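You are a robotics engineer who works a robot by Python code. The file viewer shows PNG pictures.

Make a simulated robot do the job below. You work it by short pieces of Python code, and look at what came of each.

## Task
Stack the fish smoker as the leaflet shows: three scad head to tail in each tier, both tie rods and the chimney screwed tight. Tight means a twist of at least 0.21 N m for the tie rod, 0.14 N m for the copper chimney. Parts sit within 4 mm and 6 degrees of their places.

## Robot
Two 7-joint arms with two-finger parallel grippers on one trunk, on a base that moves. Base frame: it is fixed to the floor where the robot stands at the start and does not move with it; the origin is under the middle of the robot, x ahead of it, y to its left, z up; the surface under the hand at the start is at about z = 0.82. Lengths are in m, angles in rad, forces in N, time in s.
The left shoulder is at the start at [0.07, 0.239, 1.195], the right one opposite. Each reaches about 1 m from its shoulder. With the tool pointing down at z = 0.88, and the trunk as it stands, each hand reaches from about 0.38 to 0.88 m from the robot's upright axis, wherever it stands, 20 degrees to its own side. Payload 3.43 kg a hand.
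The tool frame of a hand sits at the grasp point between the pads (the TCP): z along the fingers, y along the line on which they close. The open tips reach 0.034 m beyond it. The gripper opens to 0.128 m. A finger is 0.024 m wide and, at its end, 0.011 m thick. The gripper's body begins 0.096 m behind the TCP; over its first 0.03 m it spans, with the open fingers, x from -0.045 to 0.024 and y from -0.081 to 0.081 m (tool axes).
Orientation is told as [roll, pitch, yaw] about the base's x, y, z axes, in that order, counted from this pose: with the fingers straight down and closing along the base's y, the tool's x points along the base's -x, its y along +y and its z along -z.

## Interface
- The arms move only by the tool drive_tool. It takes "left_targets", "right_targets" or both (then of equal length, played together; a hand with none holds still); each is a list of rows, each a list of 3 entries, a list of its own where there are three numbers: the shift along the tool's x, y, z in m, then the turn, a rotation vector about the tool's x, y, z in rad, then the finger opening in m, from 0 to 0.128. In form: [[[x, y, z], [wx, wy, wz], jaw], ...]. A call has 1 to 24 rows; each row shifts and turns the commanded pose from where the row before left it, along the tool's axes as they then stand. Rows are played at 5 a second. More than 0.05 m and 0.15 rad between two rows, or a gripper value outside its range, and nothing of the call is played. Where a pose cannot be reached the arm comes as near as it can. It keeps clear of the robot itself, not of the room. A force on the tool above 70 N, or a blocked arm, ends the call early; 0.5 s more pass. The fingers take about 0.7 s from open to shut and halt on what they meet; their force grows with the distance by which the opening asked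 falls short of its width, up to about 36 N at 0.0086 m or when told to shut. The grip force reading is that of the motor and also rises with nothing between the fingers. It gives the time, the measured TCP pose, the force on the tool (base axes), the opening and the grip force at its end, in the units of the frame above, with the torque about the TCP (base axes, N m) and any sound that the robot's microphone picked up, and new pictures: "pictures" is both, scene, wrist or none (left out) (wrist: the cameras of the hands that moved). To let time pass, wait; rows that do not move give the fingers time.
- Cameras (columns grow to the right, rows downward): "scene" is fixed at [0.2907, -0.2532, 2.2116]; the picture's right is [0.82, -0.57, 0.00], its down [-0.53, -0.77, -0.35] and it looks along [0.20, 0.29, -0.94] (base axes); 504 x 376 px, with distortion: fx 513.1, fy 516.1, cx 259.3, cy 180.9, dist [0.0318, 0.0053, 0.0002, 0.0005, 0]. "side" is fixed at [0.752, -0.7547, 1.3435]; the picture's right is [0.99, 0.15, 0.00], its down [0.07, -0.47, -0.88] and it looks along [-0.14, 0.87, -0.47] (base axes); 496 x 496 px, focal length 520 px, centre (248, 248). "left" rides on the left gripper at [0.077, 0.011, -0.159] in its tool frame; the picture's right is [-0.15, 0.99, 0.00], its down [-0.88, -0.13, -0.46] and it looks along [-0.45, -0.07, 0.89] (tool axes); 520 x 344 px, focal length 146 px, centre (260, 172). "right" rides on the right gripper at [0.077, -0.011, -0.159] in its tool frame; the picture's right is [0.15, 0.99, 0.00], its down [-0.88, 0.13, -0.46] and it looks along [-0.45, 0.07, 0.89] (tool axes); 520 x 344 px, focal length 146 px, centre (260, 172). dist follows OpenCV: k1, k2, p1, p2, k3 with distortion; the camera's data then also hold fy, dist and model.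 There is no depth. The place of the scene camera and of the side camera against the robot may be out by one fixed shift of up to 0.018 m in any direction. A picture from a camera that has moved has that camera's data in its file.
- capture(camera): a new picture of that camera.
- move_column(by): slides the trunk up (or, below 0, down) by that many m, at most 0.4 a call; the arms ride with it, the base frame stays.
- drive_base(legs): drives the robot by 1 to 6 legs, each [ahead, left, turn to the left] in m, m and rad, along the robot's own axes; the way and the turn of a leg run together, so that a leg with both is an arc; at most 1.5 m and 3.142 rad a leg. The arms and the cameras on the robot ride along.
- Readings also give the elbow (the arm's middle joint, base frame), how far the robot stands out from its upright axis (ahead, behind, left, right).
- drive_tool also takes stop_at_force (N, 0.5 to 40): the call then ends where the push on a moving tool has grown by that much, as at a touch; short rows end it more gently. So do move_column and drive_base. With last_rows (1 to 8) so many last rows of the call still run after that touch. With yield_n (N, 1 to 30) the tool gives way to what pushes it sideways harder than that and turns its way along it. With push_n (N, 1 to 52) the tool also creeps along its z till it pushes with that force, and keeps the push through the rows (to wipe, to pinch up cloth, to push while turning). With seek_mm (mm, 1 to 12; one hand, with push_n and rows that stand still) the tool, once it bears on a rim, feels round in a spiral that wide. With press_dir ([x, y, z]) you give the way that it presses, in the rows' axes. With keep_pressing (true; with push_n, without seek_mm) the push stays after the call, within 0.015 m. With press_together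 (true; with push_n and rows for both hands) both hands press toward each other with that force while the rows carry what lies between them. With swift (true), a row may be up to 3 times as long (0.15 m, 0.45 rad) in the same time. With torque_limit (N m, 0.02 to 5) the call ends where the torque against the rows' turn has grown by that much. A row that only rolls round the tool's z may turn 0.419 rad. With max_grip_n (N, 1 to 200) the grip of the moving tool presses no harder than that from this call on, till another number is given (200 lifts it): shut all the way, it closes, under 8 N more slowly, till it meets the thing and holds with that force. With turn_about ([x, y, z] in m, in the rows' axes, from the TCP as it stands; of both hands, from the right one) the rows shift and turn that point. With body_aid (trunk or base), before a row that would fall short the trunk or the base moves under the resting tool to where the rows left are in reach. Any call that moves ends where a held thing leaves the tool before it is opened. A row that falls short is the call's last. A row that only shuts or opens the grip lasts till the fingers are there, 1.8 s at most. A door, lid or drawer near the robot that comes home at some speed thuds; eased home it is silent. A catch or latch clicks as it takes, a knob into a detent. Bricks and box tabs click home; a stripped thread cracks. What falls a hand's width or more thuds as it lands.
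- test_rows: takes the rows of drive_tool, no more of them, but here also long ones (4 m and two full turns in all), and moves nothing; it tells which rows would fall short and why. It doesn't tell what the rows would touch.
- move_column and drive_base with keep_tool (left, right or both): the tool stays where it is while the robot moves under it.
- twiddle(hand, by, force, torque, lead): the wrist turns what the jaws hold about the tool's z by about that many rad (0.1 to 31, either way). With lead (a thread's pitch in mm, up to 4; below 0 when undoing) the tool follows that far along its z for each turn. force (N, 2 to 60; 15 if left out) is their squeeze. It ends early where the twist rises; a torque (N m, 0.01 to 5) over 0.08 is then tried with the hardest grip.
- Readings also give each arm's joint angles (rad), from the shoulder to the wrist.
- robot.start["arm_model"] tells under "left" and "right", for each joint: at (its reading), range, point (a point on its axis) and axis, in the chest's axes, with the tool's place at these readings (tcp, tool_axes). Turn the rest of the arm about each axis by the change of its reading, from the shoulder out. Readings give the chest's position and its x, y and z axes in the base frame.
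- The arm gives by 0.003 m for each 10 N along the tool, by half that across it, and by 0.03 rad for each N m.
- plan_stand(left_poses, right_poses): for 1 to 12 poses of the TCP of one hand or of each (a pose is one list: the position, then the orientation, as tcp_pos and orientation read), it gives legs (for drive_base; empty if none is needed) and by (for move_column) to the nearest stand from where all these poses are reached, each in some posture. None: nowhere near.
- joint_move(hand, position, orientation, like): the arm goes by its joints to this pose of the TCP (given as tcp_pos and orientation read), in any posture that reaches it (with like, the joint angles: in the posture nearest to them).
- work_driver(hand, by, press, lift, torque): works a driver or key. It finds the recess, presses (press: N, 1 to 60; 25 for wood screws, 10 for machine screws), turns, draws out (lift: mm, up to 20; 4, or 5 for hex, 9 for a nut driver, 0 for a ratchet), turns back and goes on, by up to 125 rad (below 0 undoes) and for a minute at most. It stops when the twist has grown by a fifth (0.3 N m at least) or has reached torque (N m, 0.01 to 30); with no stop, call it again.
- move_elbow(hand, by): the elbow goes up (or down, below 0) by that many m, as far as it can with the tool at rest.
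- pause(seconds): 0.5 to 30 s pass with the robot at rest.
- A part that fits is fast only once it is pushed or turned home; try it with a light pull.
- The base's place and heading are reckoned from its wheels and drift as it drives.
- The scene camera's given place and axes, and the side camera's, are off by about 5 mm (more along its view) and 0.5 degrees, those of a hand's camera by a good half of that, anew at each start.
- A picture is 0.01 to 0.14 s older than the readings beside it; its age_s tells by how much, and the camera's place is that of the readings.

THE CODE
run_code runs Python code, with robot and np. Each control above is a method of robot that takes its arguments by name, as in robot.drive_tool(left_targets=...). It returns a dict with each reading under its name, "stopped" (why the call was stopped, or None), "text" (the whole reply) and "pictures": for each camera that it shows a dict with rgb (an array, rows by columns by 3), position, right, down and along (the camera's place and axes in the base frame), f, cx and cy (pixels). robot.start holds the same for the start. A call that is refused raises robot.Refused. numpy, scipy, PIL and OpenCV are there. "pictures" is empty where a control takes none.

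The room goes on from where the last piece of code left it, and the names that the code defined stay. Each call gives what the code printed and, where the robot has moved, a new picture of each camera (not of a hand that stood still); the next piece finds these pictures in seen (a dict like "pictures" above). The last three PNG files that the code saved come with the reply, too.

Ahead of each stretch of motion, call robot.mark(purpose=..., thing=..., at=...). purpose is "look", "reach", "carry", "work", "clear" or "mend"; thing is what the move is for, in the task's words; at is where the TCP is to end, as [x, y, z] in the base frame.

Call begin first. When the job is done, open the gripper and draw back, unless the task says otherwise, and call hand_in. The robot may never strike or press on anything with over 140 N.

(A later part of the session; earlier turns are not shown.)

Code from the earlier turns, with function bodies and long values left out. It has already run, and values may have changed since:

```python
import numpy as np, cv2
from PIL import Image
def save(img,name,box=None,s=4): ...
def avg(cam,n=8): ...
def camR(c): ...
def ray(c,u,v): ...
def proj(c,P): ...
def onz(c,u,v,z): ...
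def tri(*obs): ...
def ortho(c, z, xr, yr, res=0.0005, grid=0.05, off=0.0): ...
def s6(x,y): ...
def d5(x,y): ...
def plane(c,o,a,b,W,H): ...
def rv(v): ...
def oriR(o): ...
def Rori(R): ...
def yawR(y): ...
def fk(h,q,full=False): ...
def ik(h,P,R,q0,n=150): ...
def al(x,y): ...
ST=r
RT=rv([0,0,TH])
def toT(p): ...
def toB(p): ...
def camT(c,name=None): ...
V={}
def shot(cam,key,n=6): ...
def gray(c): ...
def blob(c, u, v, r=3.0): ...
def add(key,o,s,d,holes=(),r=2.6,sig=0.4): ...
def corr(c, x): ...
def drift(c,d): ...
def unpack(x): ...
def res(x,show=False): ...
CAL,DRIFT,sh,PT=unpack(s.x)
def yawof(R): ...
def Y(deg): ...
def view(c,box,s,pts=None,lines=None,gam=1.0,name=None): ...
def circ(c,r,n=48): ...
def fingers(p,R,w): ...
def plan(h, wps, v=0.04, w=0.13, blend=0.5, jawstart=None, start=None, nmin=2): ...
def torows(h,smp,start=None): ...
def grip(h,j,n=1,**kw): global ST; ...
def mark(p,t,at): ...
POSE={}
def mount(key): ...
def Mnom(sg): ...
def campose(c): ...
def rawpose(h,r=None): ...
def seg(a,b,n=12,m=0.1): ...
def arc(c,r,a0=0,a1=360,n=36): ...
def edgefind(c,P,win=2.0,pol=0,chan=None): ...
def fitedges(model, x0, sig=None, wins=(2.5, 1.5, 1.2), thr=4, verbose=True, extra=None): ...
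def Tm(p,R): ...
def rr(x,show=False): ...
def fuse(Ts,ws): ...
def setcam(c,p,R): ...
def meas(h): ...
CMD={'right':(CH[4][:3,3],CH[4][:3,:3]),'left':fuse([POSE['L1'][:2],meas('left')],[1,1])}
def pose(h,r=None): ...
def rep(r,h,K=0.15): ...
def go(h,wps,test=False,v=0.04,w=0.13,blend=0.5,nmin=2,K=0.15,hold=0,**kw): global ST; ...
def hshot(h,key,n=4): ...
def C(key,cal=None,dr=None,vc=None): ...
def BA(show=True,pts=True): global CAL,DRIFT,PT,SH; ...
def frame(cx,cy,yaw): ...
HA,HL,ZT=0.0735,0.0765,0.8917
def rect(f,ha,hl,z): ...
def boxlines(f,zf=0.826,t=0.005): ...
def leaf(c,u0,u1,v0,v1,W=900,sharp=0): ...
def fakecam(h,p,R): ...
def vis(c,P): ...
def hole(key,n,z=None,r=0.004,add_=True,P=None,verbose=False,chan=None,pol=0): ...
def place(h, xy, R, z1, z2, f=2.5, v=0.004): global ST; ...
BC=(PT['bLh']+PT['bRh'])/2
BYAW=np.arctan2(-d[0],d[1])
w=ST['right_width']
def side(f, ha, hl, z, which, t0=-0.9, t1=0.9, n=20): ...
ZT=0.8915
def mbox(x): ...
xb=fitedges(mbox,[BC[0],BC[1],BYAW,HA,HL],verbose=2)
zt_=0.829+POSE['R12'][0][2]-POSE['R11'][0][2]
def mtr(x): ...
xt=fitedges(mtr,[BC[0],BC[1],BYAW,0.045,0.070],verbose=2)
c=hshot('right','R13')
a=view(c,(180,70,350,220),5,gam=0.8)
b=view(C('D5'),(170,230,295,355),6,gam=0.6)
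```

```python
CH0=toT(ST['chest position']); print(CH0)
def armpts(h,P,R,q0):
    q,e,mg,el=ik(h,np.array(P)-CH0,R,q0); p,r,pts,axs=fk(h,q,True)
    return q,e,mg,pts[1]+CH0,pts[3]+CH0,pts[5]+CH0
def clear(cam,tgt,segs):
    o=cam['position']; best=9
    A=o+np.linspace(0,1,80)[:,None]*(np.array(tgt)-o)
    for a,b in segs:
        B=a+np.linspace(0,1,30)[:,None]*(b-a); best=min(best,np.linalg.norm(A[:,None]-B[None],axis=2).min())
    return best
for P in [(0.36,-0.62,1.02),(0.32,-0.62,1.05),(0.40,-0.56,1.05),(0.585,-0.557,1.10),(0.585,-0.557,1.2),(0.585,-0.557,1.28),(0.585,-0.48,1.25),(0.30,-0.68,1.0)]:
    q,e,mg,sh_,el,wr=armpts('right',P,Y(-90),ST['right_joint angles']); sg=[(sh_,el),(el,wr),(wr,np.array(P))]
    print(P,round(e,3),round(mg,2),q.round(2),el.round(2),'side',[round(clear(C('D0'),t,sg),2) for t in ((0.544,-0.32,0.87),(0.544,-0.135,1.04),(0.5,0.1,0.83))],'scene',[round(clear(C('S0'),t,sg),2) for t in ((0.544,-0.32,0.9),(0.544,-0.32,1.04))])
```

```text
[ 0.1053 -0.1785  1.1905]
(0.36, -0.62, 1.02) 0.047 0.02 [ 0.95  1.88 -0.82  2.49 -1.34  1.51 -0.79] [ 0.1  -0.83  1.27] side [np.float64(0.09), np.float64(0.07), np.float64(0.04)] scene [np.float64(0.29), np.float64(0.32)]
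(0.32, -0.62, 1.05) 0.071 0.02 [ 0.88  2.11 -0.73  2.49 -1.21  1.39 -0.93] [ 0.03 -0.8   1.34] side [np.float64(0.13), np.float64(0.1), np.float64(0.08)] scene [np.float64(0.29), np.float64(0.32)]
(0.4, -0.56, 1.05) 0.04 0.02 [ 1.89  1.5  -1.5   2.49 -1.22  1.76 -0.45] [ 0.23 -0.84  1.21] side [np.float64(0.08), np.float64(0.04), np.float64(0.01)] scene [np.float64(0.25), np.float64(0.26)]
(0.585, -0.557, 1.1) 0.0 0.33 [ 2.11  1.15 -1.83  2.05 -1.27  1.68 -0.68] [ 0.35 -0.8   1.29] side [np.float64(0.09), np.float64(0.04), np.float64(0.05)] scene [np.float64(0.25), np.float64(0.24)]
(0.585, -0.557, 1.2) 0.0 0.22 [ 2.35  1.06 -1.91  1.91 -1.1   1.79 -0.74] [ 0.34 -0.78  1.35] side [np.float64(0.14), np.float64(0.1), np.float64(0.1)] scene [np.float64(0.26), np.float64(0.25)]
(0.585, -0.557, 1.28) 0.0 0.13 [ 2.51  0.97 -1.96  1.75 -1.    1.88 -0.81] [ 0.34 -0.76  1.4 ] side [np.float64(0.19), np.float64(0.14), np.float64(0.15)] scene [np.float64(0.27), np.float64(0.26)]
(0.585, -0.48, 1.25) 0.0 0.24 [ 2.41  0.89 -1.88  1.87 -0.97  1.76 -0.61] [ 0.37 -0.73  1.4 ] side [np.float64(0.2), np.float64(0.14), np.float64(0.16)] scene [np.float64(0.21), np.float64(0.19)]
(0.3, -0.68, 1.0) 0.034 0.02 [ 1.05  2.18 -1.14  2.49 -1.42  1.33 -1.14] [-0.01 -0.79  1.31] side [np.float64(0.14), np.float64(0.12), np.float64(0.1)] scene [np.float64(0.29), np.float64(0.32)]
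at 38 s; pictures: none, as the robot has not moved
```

```python
mark('clear','drip tray',(0.585,-0.53,1.22))
grip('right',0.024)
wp=[((0.544,-0.228,0.98),Y(-89.4),0.026),((0.575,-0.46,1.15),Y(-25),0.045),((0.585,-0.53,1.22),Y(0),0.05)]
go('right',wp,v=0.045,w=0.14)
hshot('right','R14'); shot('side','D6',10); shot('scene','S5',10)
view(C('S5'),(250,175,345,270),10,name='a.png')
Image.fromarray(ortho(dict(C('R12'),rgb=V['R12']['rgb']),0.828,(0.44,0.80),(-0.17,0.0),0.00025,0.02,0.5)).save('b.png')
view(C('R12'),(195,0,450,120),6,name='c.png')
```

```text
right t 38.7 p [ 0.5446 -0.2265  0.9056] rpy [  0.1    0.05 -89.35] (meas-cmd [ 1.1 -0.2  1. ] [ 1.  -2.6  1.4] ) w 0.0243 grip 0.0 F [ 0.1  0.5 -0.1] T [ 0.006 -0.035 -0.05 ] q [ 1.53  0.42 -1.67  2.18 -1.67  1.5   0.18] stopped: None
right t 43.3 p [ 0.5857 -0.5292  1.2198] rpy [ 0.08 -0.07  0.02] (meas-cmd [ 1.4  1.5 -0.4] [ 2.9 -2.4  0.8] ) w 0.0497 grip 0.1 F [-0.1  0.2  0.4] T [-0.005  0.089 -0.01 ] q [ 2.2   1.02 -1.64  1.9  -1.1   1.89 -2.2 ] stopped: None
at 43 s; pictures: scene, right, side, a.png, b.png, c.png
```

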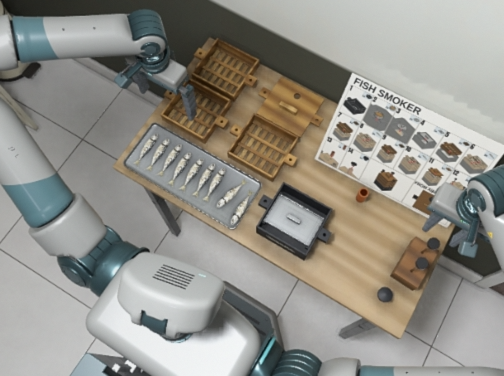

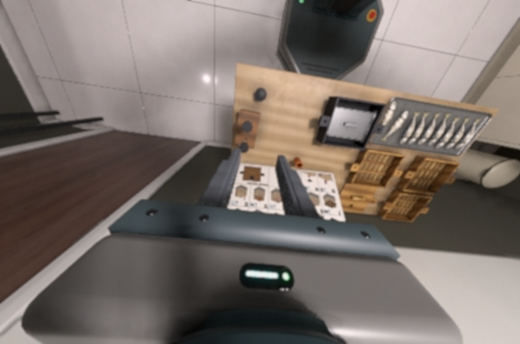

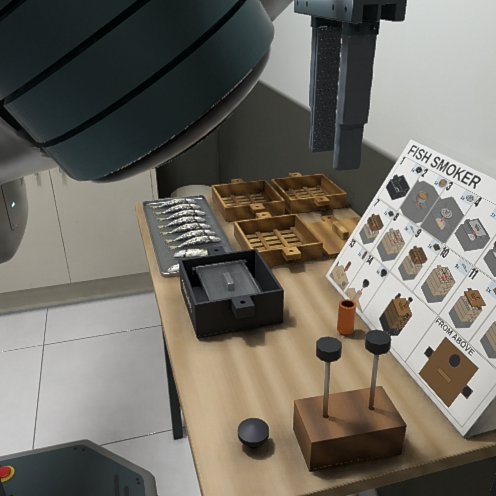

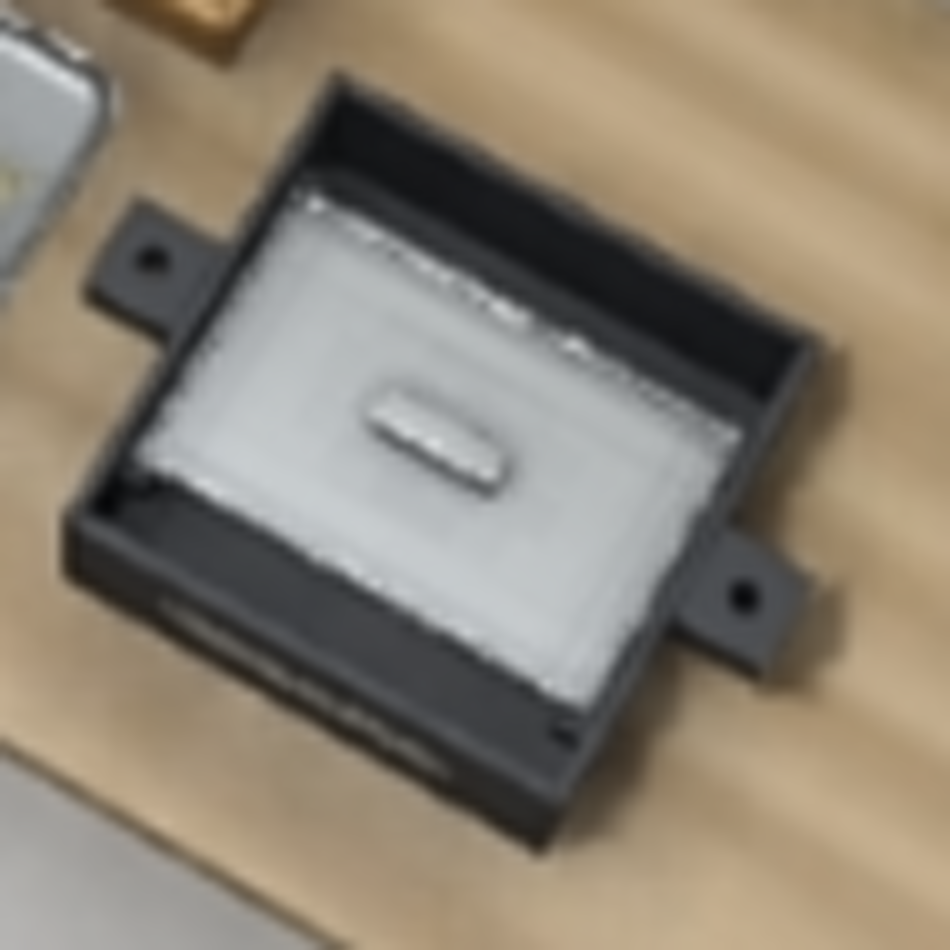

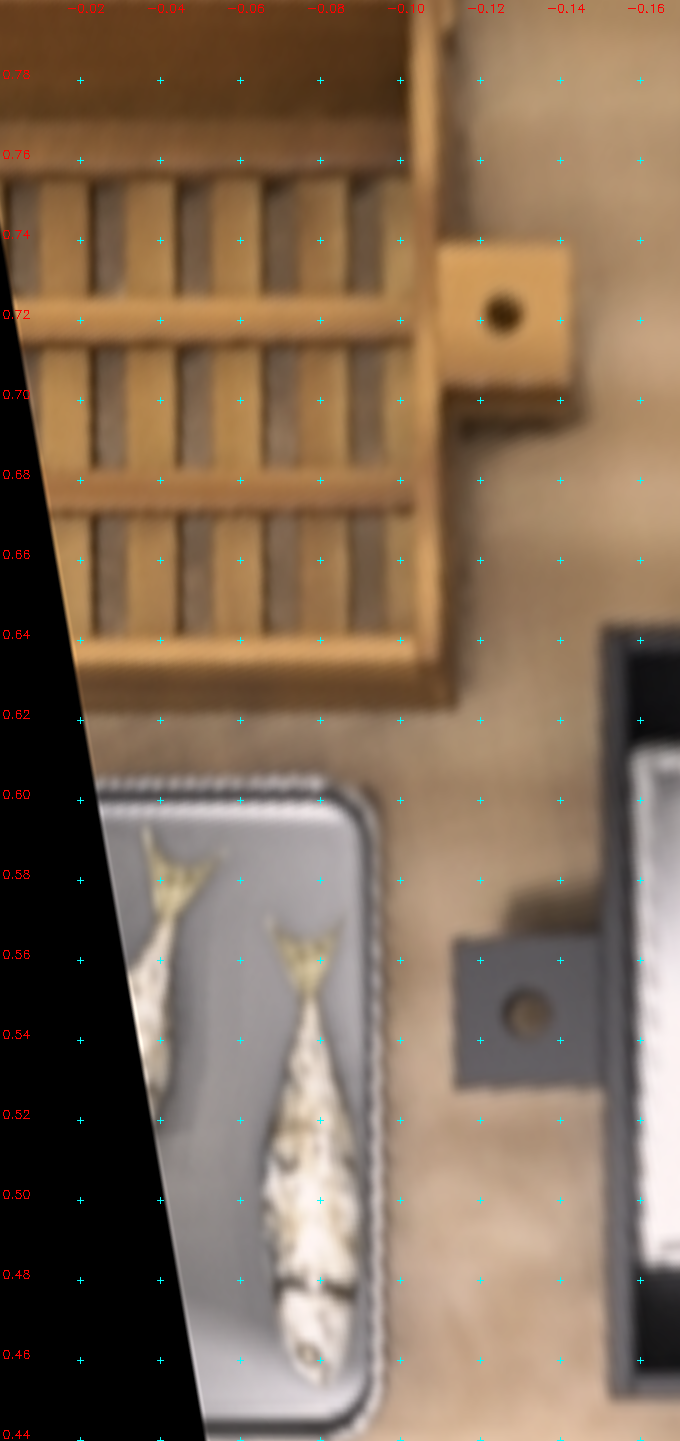

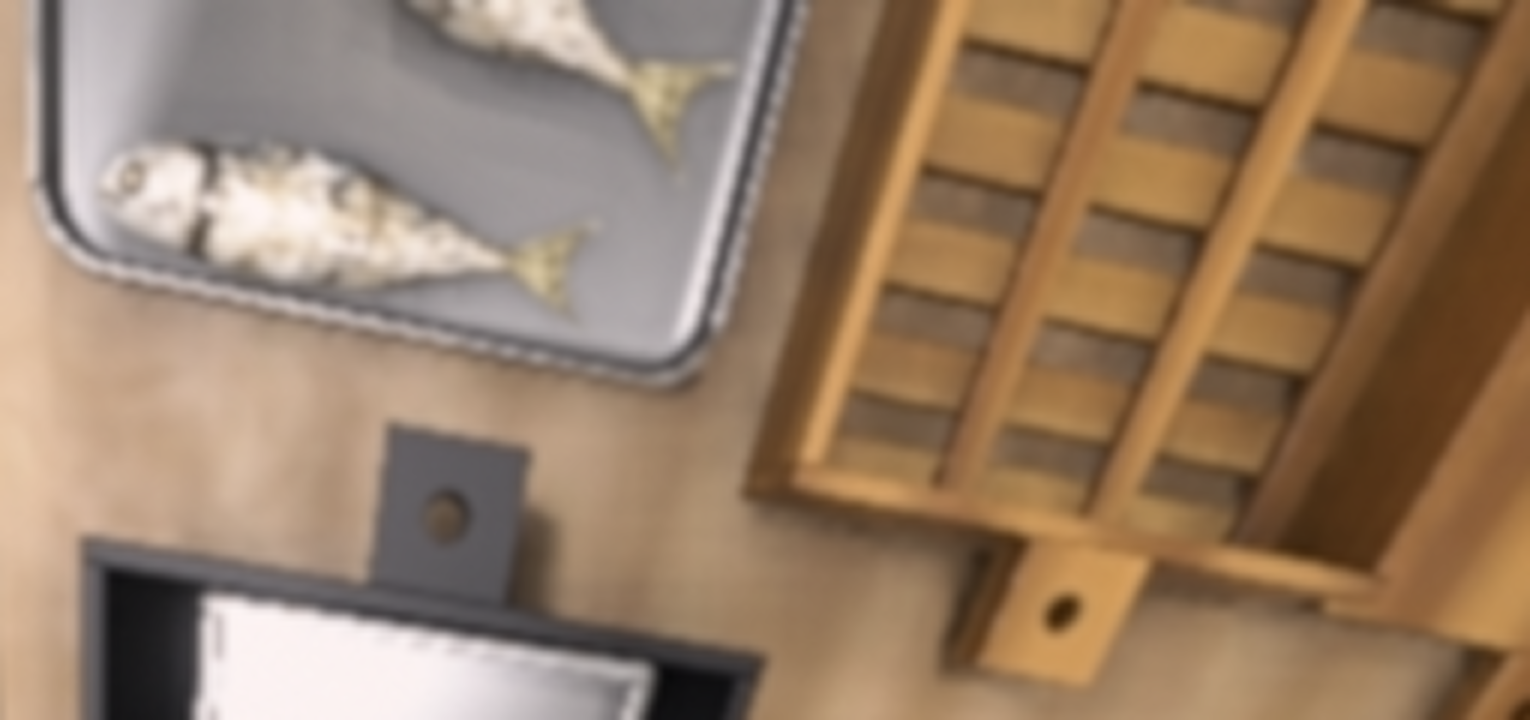

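```python
qs=np.array(ST['left_joint angles'])
for P in [(0.60,0.0,1.08),(0.60,0.08,1.10)]:
    q,e,mg,sh_,el,wr=armpts('left',P,Y(-90),[1.66,0.5,-1.76,2.07,1.57,-1.38,0.2]); print(P,q,e,mg,el)
    for t in np.linspace(0,1,9):
        p,r,pts,axs=fk('left',qs*(1-t)+q*t,True); print('  ',round(t,2),(p+CH0).round(2),'z-axis',r[:,2].round(2),'elbow',(pts[3]+CH0).round(2))
```

```text
(0.6, 0.0, 1.08) [ 1.9871  0.7198 -1.7498  2.0796  1.8946 -1.5097 -0.2492] 4.2421077875104125e-16 0.43370547543315086 [0.4869 0.3186 1.3262]
   0.0 [0.56 0.16 1.17] z-axis [ 0. -0. -1.] elbow [0.3  0.36 1.48]
   0.12 [0.53 0.24 1.17] z-axis [ 0.08 -0.11 -0.99] elbow [0.21 0.42 1.43]
   0.25 [0.51 0.28 1.14] z-axis [ 0.13 -0.25 -0.96] elbow [0.16 0.46 1.35]
   0.38 [0.51 0.27 1.09] z-axis [ 0.14 -0.41 -0.9 ] elbow [0.17 0.48 1.26]
   0.5 [0.54 0.22 1.05] z-axis [ 0.09 -0.52 -0.85] elbow [0.22 0.49 1.19]
   0.62 [0.56 0.15 1.04] z-axis [-0.   -0.55 -0.83] elbow [0.3  0.47 1.15]
   0.75 [0.58 0.08 1.05] z-axis [-0.08 -0.47 -0.88] elbow [0.38 0.43 1.17]
   0.88 [0.59 0.02 1.06] z-axis [-0.09 -0.28 -0.95] elbow [0.45 0.38 1.23]
   1.0 [0.6  0.   1.08] z-axis [ 0. -0. -1.] elbow [0.49 0.32 1.33]
(0.6, 0.08, 1.1) [ 2.0528  0.8936 -1.7826  2.0718  1.9159 -1.5784 -0.4234] 2.371741197849788e-16 0.4287247082732901 [0.4336 0.3741 1.3224]
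   0.0 [0.56 0.16 1.17] z-axis [ 0. -0. -1.] elbow [0.3  0.36 1.48]
   0.12 [0.53 0.24 1.17] z-axis [ 0.08 -0.08 -0.99] elbow [0.21 0.41 1.43]
   0.25 [0.51 0.29 1.15] z-axis [ 0.13 -0.21 -0.97] elbow [0.16 0.45 1.36]
   0.38 [0.5  0.29 1.11] z-axis [ 0.14 -0.35 -0.93] elbow [0.15 0.48 1.28]
   0.5 [0.52 0.26 1.07] z-axis [ 0.1  -0.46 -0.88] elbow [0.19 0.49 1.21]
   0.62 [0.55 0.2  1.05] z-axis [ 0.03 -0.5  -0.87] elbow [0.26 0.48 1.18]
   0.75 [0.57 0.14 1.06] z-axis [-0.04 -0.43 -0.9 ] elbow [0.33 0.46 1.19]
   0.88 [0.59 0.1  1.07] z-axis [-0.06 -0.26 -0.96] elbow [0.4  0.42 1.24]
   1.0 [0.6  0.08 1.1 ] z-axis [ 0. -0. -1.] elbow [0.43 0.37 1.32]
at 43 s; pictures: none, as the robot has not moved
```

```python
AC=(PT['ALh']+PT['ARh'])/2; d=PT['ALh']-PT['ARh']; ay=np.arctan2(-d[0],d[1]); print(AC,np.degrees(ay))
g=frame(AC[0],AC[1],ay)([-0.071,0,1.0]); Rg=Y(-90+np.degrees(ay))
q,e,mg,sh_,el,wr=armpts('left',g,Rg,[1.66,0.5,-1.76,2.07,1.57,-1.38,0.2]); print(q,e)
mark('reach','first tier',(g[0],g[1],0.87))
ST=robot.joint_move(hand='left',position=[float(x) for x in toB(g)],orientation=[float(x) for x in Rori(RT@Rg)],like=[float(x) for x in q])
CMD['left']=(g,Rg); rep(ST,'left',K=0.4)
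c=hshot('left','L2')
view(c,(120,0,420,230),5,name='a.png',gam=0.8,pts=[PT[n] for n in ('ALh','ARh','BRh','lLh','lRh','bLh','bFL','bNL')])
```

```text
[ 0.6953 -0.0361  0.8633] 0.2982466366351615
[ 1.8005  0.6276 -1.7474  2.0302  1.7238 -1.4534 -0.1886] 2.0194086334203898e-16
left t 50.2 p [ 0.6246 -0.0361  0.9996] rpy [ -0.05  -0.13 -89.76] (meas-cmd [ 0.6  0.7 -0.8] [-4.7  1.8 -1.9] ) w 0.1281 grip 0.0 F [-0.5  0.  -0.4] T [-0.034 -0.029  0.   ] q [ 1.76  0.64 -1.7   2.04  1.7  -1.48 -0.18] stopped: None
at 50 s; pictures: scene, left, side, a.png
```

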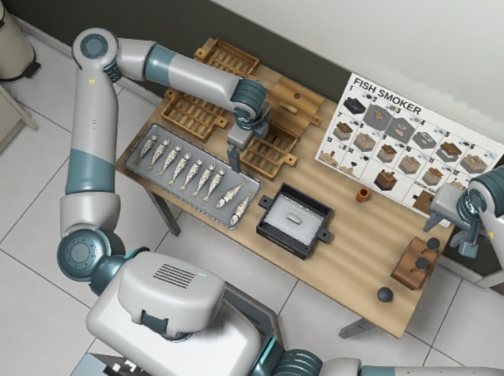

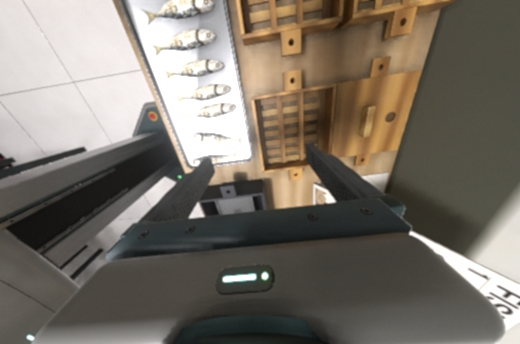

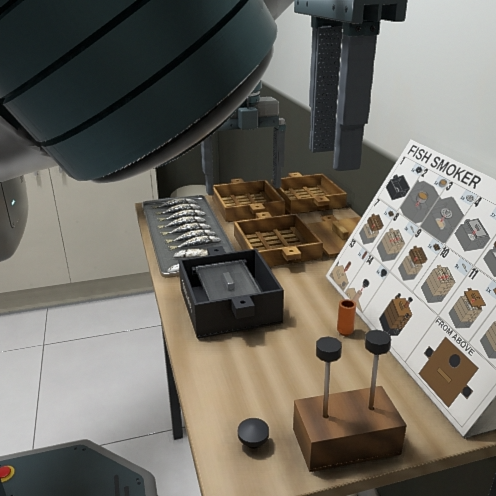

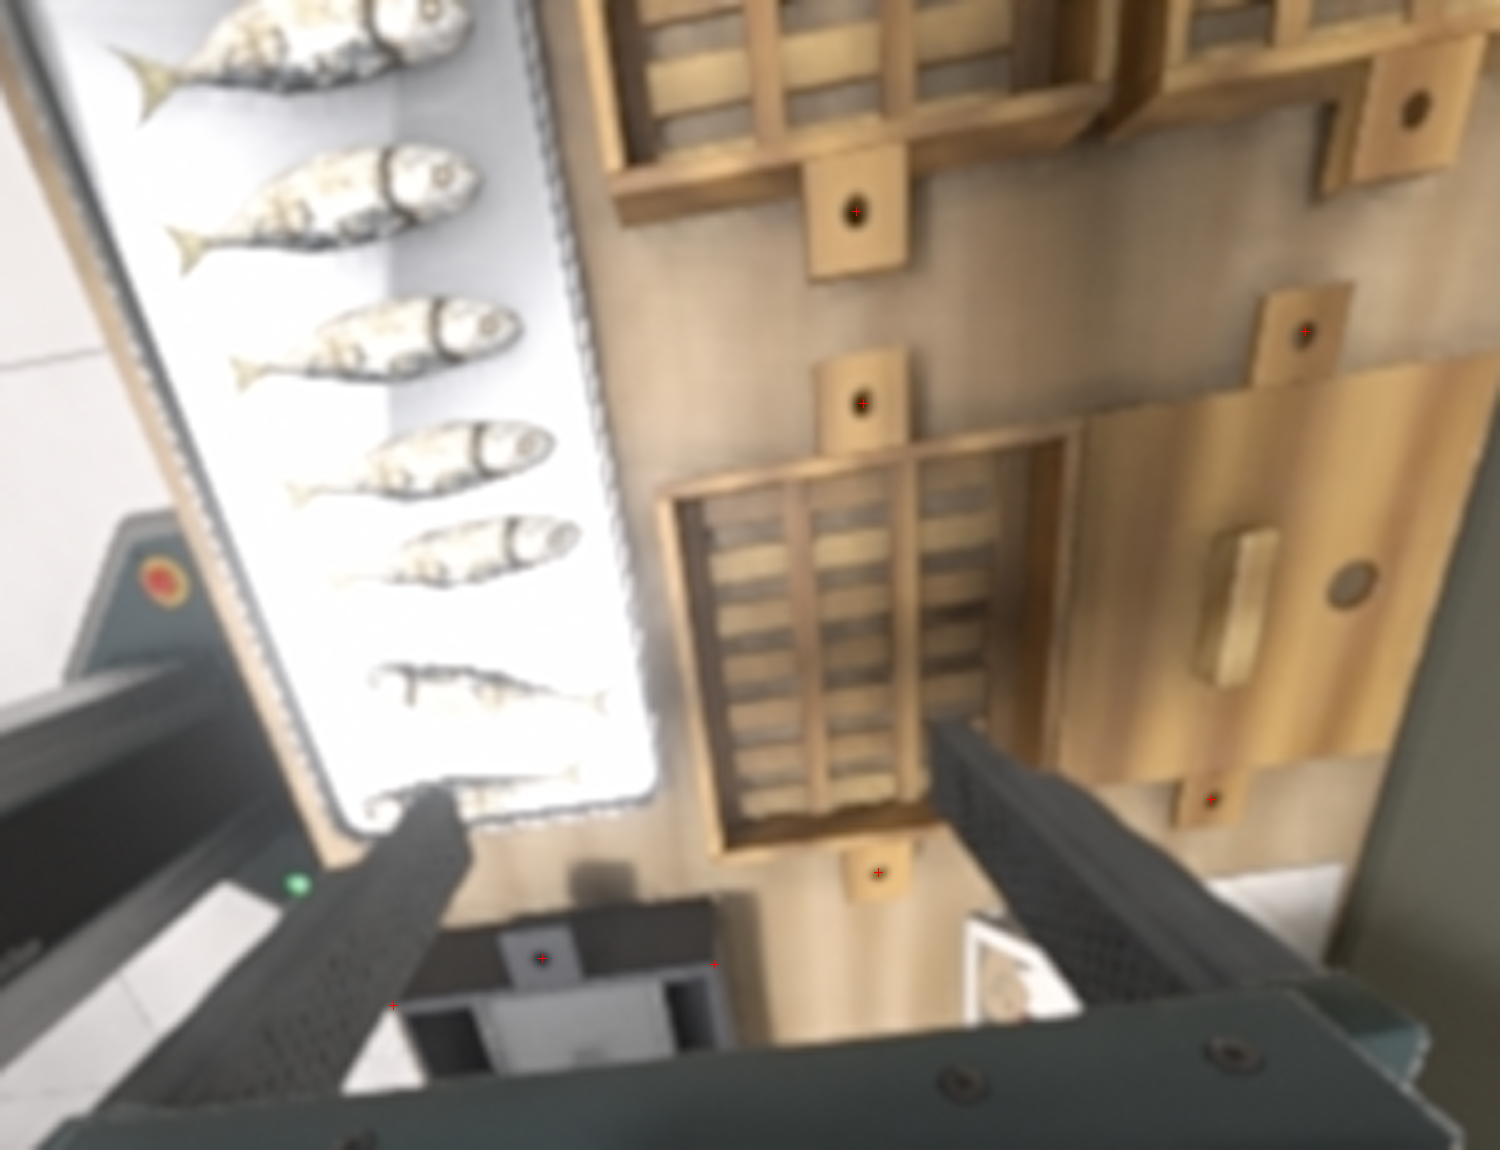

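```python
for n in ('ALh','ARh','BRh','CRh','lLh','lRh','bLh'): print(n,hole('L2',n)[:2])
BA(pts=False)
AC=(PT['ALh']+PT['ARh'])/2; d=PT['ALh']-PT['ARh']; ay=np.arctan2(-d[0],d[1]); print(AC,np.degrees(ay),np.linalg.norm(d),np.linalg.norm(PT['bLh']-PT['bRh']))
fA=frame(AC[0],AC[1],ay)
def rectify(c,f,z,ar,lr,res=0.00025,gam=1.0,ticks=0.01):
    A,L=np.meshgrid(np.arange(ar[1],ar[0],-res)-res/2,np.arange(lr[1],lr[0],-res)-res/2,indexing='ij')
    uv=(proj(c,f(np.stack([A,L,np.full_like(A,z)],-1)))-0.5).astype(np.float32)
    im=cv2.remap(c['flt'].astype(np.float32),uv[...,0],uv[...,1],cv2.INTER_CUBIC).clip(0,255); im=(255*(im/255)**gam).astype(np.uint8)
    if ticks:
        for a_ in np.arange(np.ceil(ar[0]/ticks)*ticks,ar[1],ticks):
            for l_ in np.arange(np.ceil(lr[0]/ticks)*ticks,lr[1],ticks):
                cv2.drawMarker(im,(int(round((lr[1]-l_)/res-.5)),int(round((ar[1]-a_)/res-.5))),(255,0,0) if abs(a_)<1e-6 or abs(l_)<1e-6 else (0,255,255),0,4,1)
    return im
def profile(c,f,z,l0,l1,ar=(-0.08,0.08)):
    A,L=np.meshgrid(np.arange(ar[0],ar[1],0.0002),np.linspace(l0,l1,20),indexing='ij')
    uv=(proj(c,f(np.stack([A,L,np.full_like(A,z)],-1)))-0.5).astype(np.float32)
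    return A[:,0],cv2.remap(c['flt'].astype(np.float32),uv[...,0],uv[...,1],cv2.INTER_CUBIC).mean(1)
Image.fromarray(rectify(C('L2'),fA,0.8633,(-0.085,0.085),(-0.115,0.115),0.0002)).save('a.png')
Image.fromarray(np.hstack([rectify(C(k),fA,0.830,(-0.085,0.085),(-0.08,0.0),0.0002) for k in ('L2','R12','R4','D0')])).save('b.png')
```

```text
ALh (array([0.6944, 0.0559, 0.8633]), np.float64(0.0032946866894897303))
ARh (array([ 0.6963, -0.1292,  0.8634]), np.float64(0.0032033671542387398))
BRh (array([0.6943, 0.107 , 0.8633]), np.float64(0.0037061786751582323))
CRh (array([0.8597, 0.1082, 0.8631]), np.float64(0.003979729400630079))
lLh (array([0.8607, 0.057 , 0.8336]), np.float64(0.003932974689924603))
lRh (array([ 0.8617, -0.1273,  0.8339]), np.float64(0.0035898172354019205))
bLh (array([ 0.5423, -0.1357,  0.8916]), np.float64(0.003398664858281414))
D0 rms [0.29 0.18]  []
L0 rms [0.11 0.21] [-0.  -0.6  0.4  0.6  0.9  0.5] [('lLh', [0.2, 0.5])]
L1 rms [0.34 0.39] [-0.1  0.8 -0.4 -0.7 -0.6 -0.4] [('CLh', [0.1, 0.5]), ('lLh', [-0.4, -1.0]), ('bFR', [0.1, 1.0])]
L2 rms [0.18 0.1 ] [ 0.2 -0.1  0.2 -0.1  0.  -0.4] []
R0 rms [0.17 0.37] [-0.1  0.4  0.  -0.9 -0.5  1.2] [('CRh', [-0.1, 1.1])]
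R1 rms [0.32 0.37] [ 0.2 -0.5 -0.3  0.5 -0.2  1. ] []
R10 rms [0.26 0.55] [ 0.3  0.4 -0.1 -0.3  1.2 -0.6] [('eRN', [-0.3, 1.3])]
R2 rms [0.19 0.32] [ 0.4  0.4 -0.2 -0.2  0.2  0. ] []
R3 rms [0.12 0.21] [-0.2 -0.5 -0.   0.2  0.4 -0.3] []
R4 rms [0.09 0.12] [ 0.5 -0.4  0.2  0.2 -0.9  1. ] []
R5 rms [0.17 0.18] [-0.8  0.1  0.3  0.  -0.3 -0.8] []
R6 rms [0.11 0.13] [-0.5  0.1 -0.3  0.4  0.9 -1.7] []
R8 rms [0.1 0.1] [ 0.2  0.1  0.2 -0.2 -0.3 -0. ] []
S0 rms [0. 0.]  []
S1 rms [0.21 0.17]  []
scene [-0.0076 -0.0033 -0.0184 -0.0078  0.0063  0.0031] [0.0046 0.0046 0.003  0.0031 0.0031 0.002 ]
side [-0.0152 -0.0062 -0.0014  0.0095  0.0077  0.0144] [0.0021 0.0023 0.0024 0.0013 0.0022 0.0021]
left [ 0.0002 -0.      0.0022 -0.003   0.0061 -0.0071] [0.001  0.0014 0.002  0.0024 0.0019 0.0021]
right [ 0.0011 -0.0002 -0.0018 -0.0037  0.0058 -0.0016] [0.0008 0.0011 0.0019 0.0019 0.0016 0.002 ]
[ 0.6952 -0.0362  0.8639] 0.41179268464571434 0.1838130847678686 0.18364015271447248
at 50 s; pictures: a.png, b.png
```

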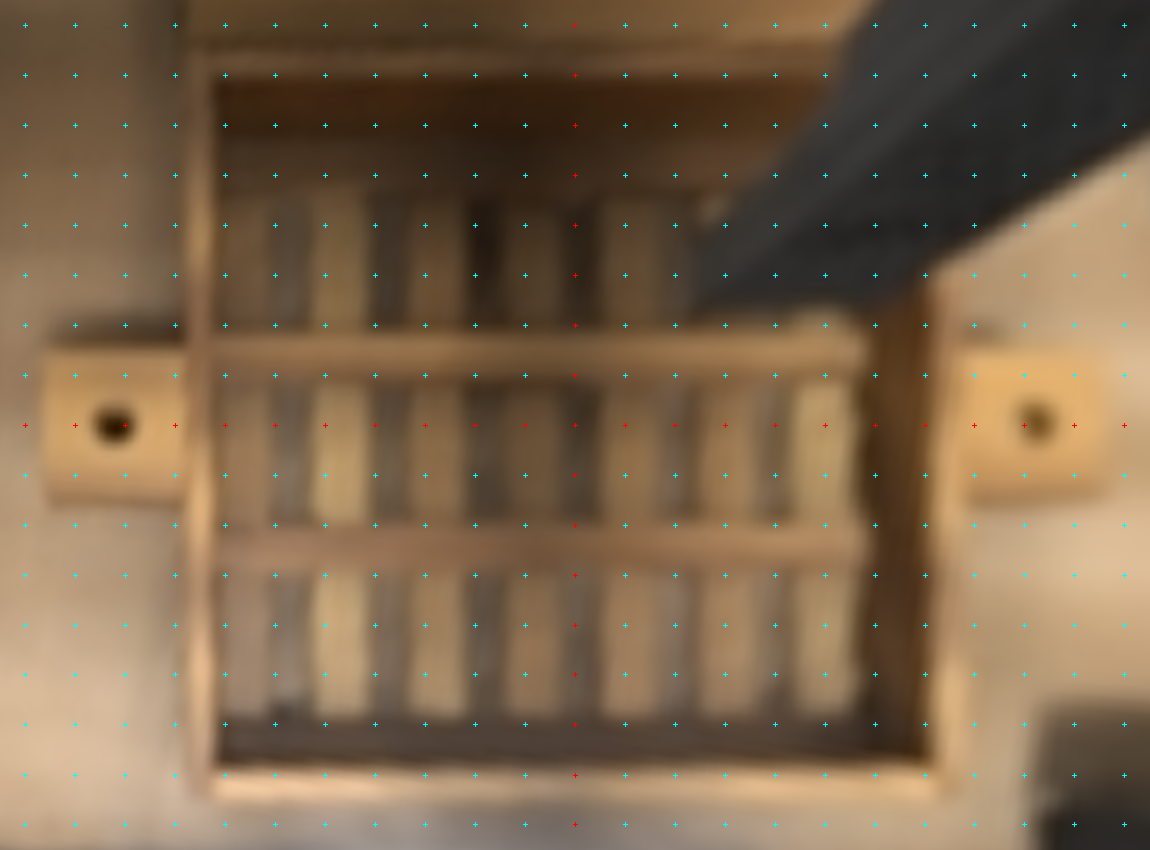

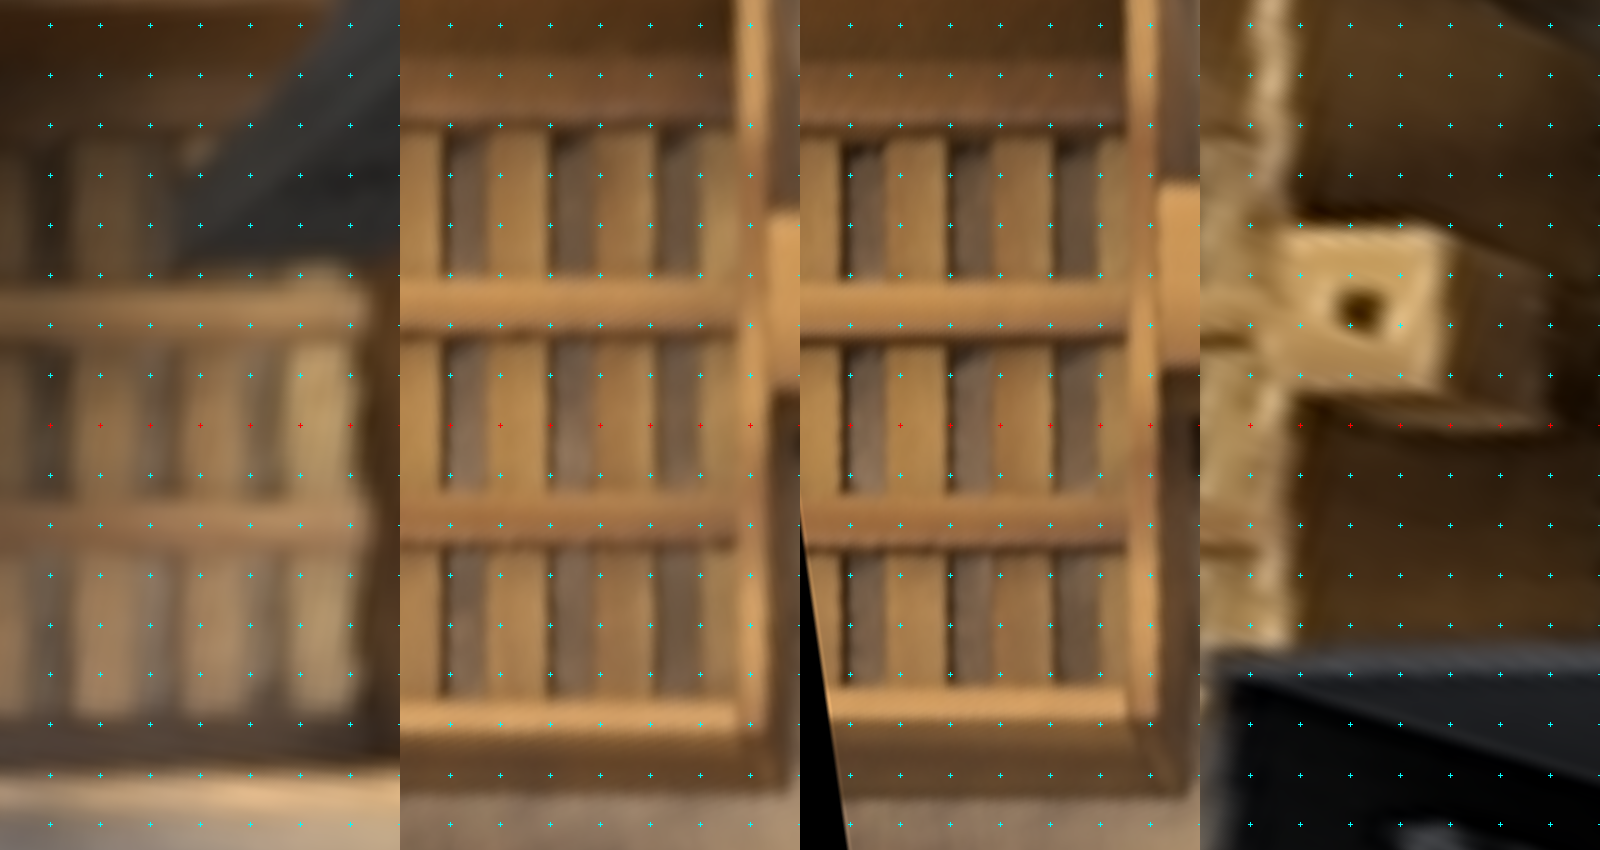

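```python
g=fA([-0.071,0,0.874]); Rg=Y(-90+np.degrees(ay))
mark('reach','first tier',g)
go('left',[((g[0],g[1],0.915),Rg,0.024),(g,Rg,0.022)],v=0.025)
c=hshot('left','L3')
view(c,(150,30,450,230),5,name='b.png',gam=0.8,lines=[rect(fA,0.074,0.0775,0.8637),rect(fA,0.068,0.072,0.8637)])
grip('left',0.0,max_grip_n=200)
c=hshot('left','L4')
view(c,(150,30,450,230),5,name='a.png',gam=0.8,lines=[rect(fA,0.074,0.0775,0.8637),rect(fA,0.068,0.072,0.8637)])
```

```text
left t 52.1 p [ 0.6241 -0.037   0.8744] rpy [ -0.04   0.07 -89.7 ] (meas-cmd [-0.3 -0.6  0.8] [ 2.6  1.5 -3.9] ) w 0.0231 grip 0.2 F [-0.1 -0.3  0.3] T [ 0.014 -0.017 -0.01 ] q [ 1.58  0.62 -1.81  2.03  1.47 -1.36 -0.15] stopped: None
left t 52.6 p [ 0.6243 -0.0369  0.8745] rpy [ -0.06   0.09 -89.71] (meas-cmd [ 0.3 -0.3  0.8] [ 2.3  1.7 -3.2] ) w 0.0042 grip 36.0 F [-0.2  0.3 -0.2] T [-0.016 -0.037  0.05 ] q [ 1.58  0.62 -1.81  2.03  1.48 -1.36 -0.15] stopped: None
at 53 s; pictures: scene, left, side, b.png, a.png
```

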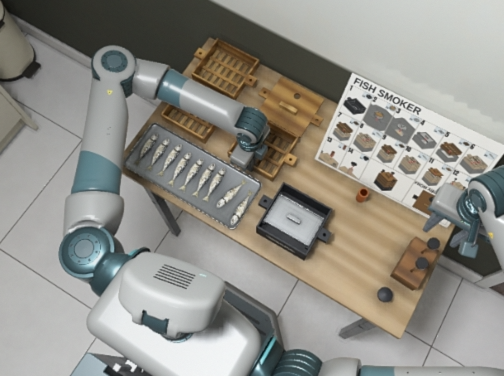

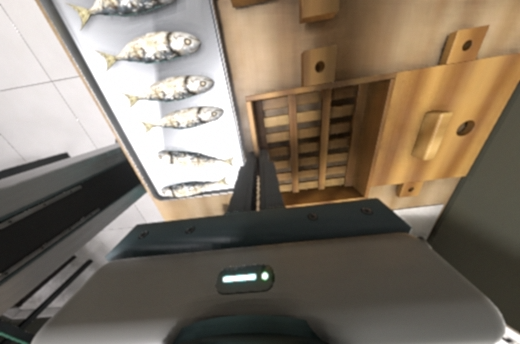

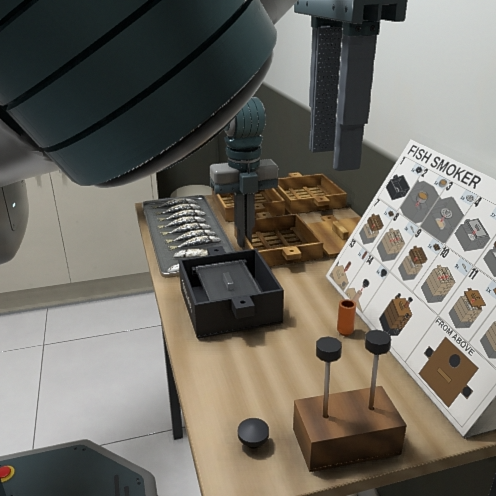

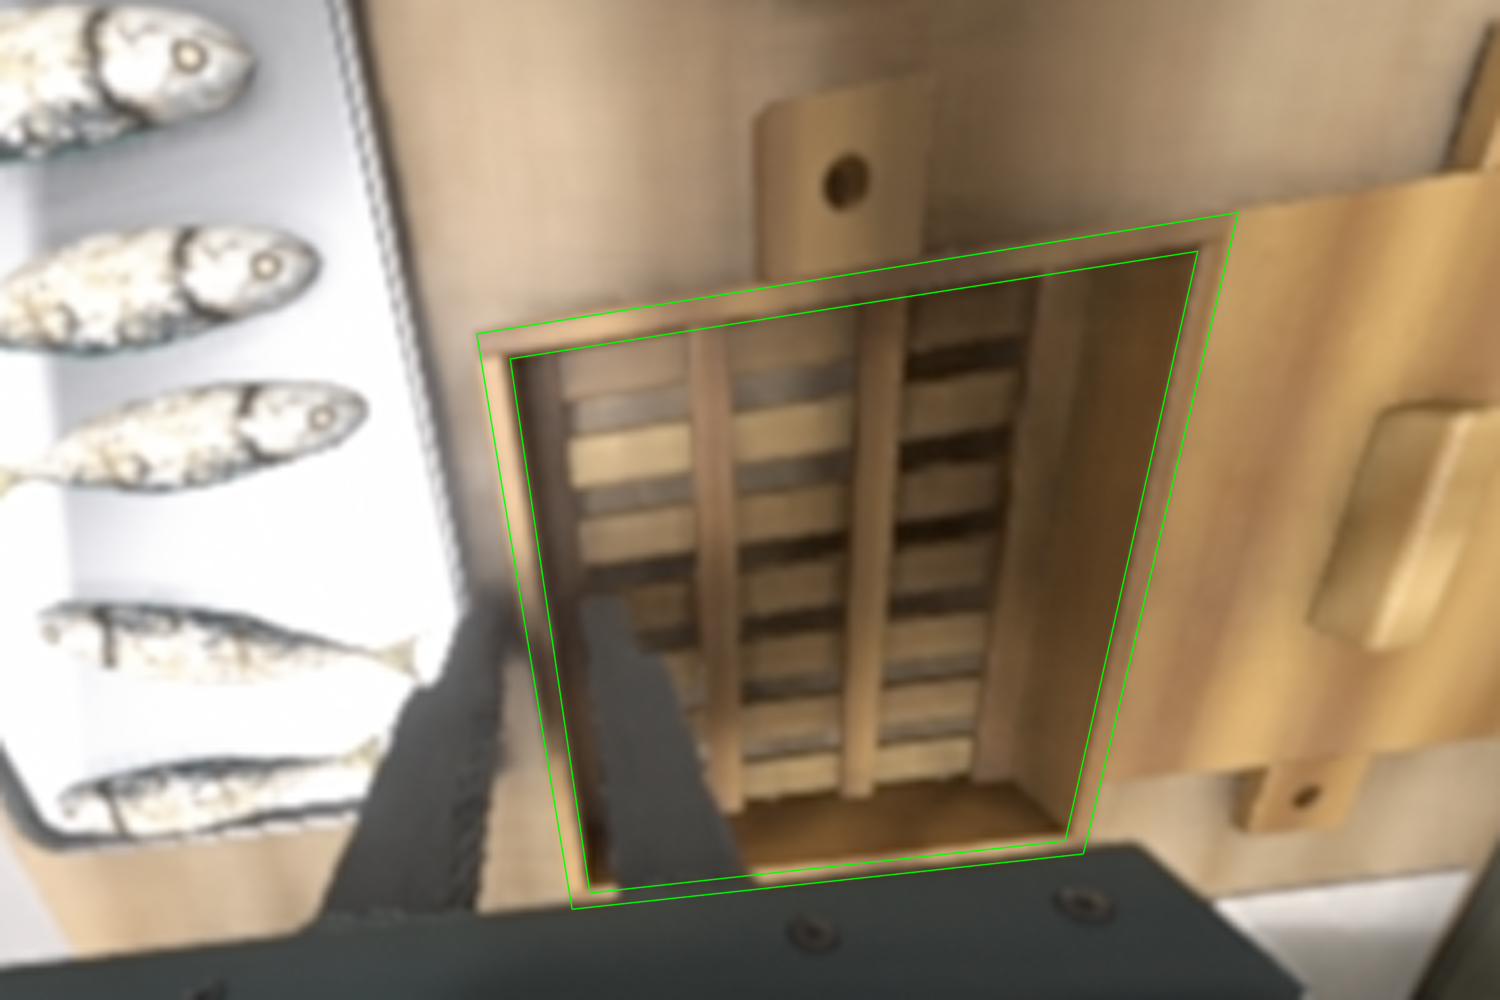

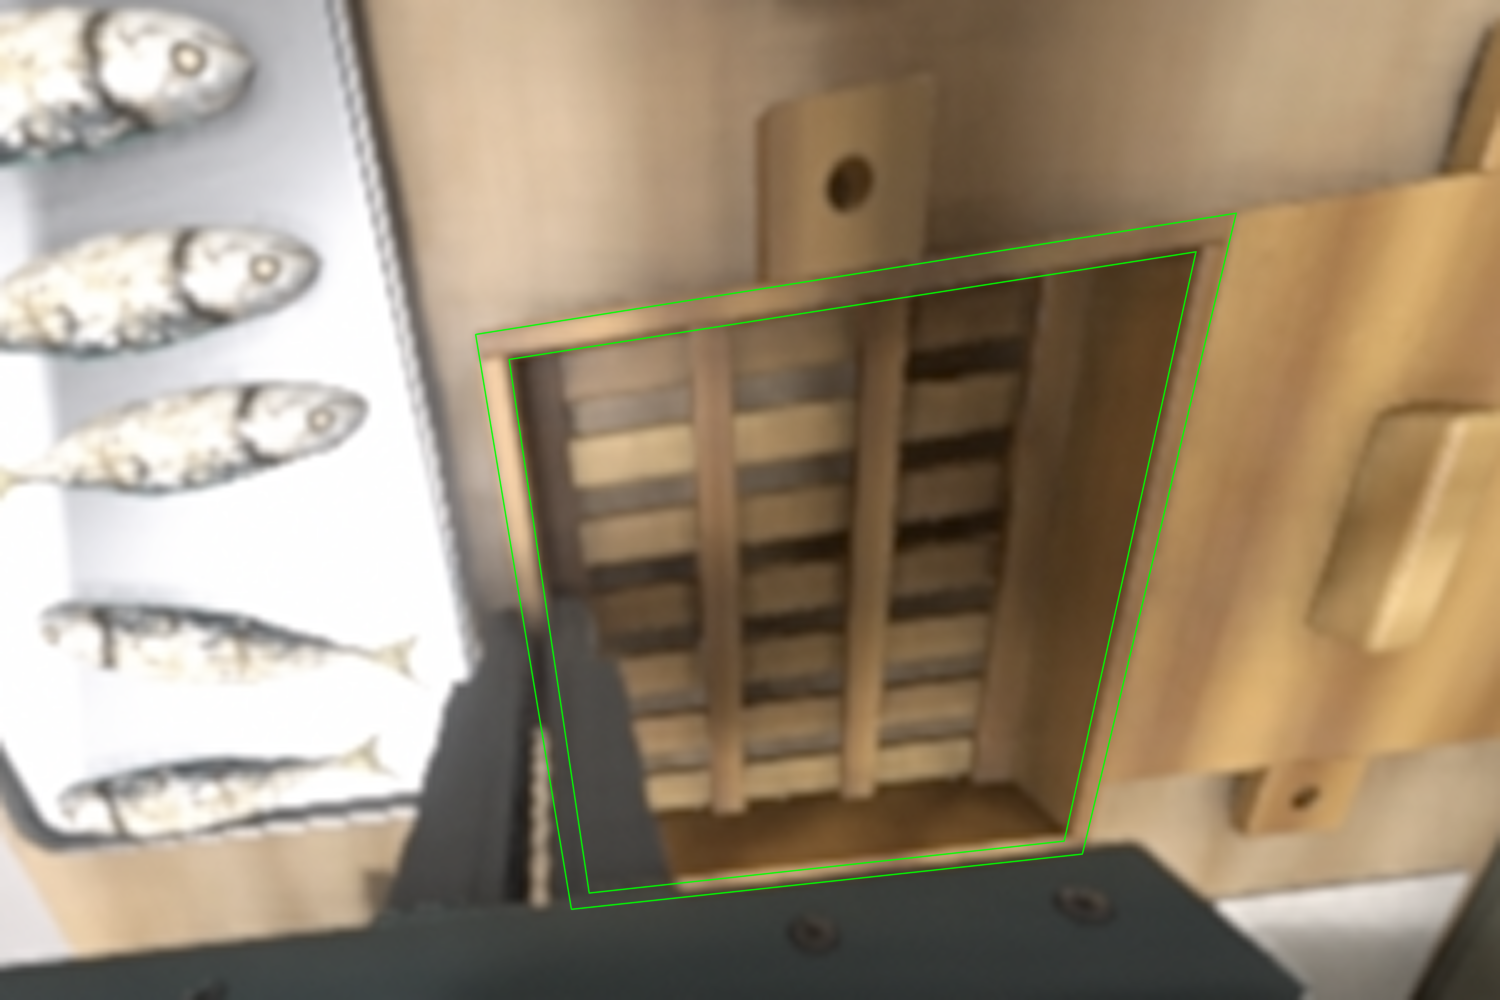

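```python
BC=(PT['bLh']+PT['bRh'])/2; d=PT['bLh']-PT['bRh']; BYAW=np.arctan2(-d[0],d[1]); print(BC,np.degrees(BYAW))
fb=frame(BC[0],BC[1],BYAW); Rb=Y(-90+np.degrees(BYAW))
t=fb([-0.071,0,0.960]); p0=CMD['left'][0]
wp=[((p0[0]-0.002,p0[1],0.985),None,None),((t[0]+0.004,t[1]+0.005,0.985),Rb,None),(t,Rb,None)]
go('left',wp,v=0.03,test=True)
mark('carry','first tier',(t[0],t[1],0.944))
go('left',wp,v=0.03,hold=1)
c=hshot('left','L5'); shot('side','D7'); shot('scene','S6')
view(c,(150,30,450,230),5,name='a.png',gam=0.8)
view(C('D7'),(165,190,305,345),8,gam=0.7,name='b.png')
```

```text
[ 0.5443 -0.2271  0.8921] 0.8490779216451436
14 every row is in reach
left t 55.9 p [ 0.4738 -0.2279  0.9598] rpy [ -0.08  -0.05 -89.19] (meas-cmd [ 0.9  0.4 -0.4] [-1.7  2.9 -1.2] ) w 0.0042 grip 36.2 F [-0.6  0.4 -1.2] T [0.003 0.108 0.   ] q [ 1.72  0.13 -1.7   2.2   1.63 -1.4   0.5 ] stopped: None
at 56 s; pictures: scene, left, side, a.png, b.png
```

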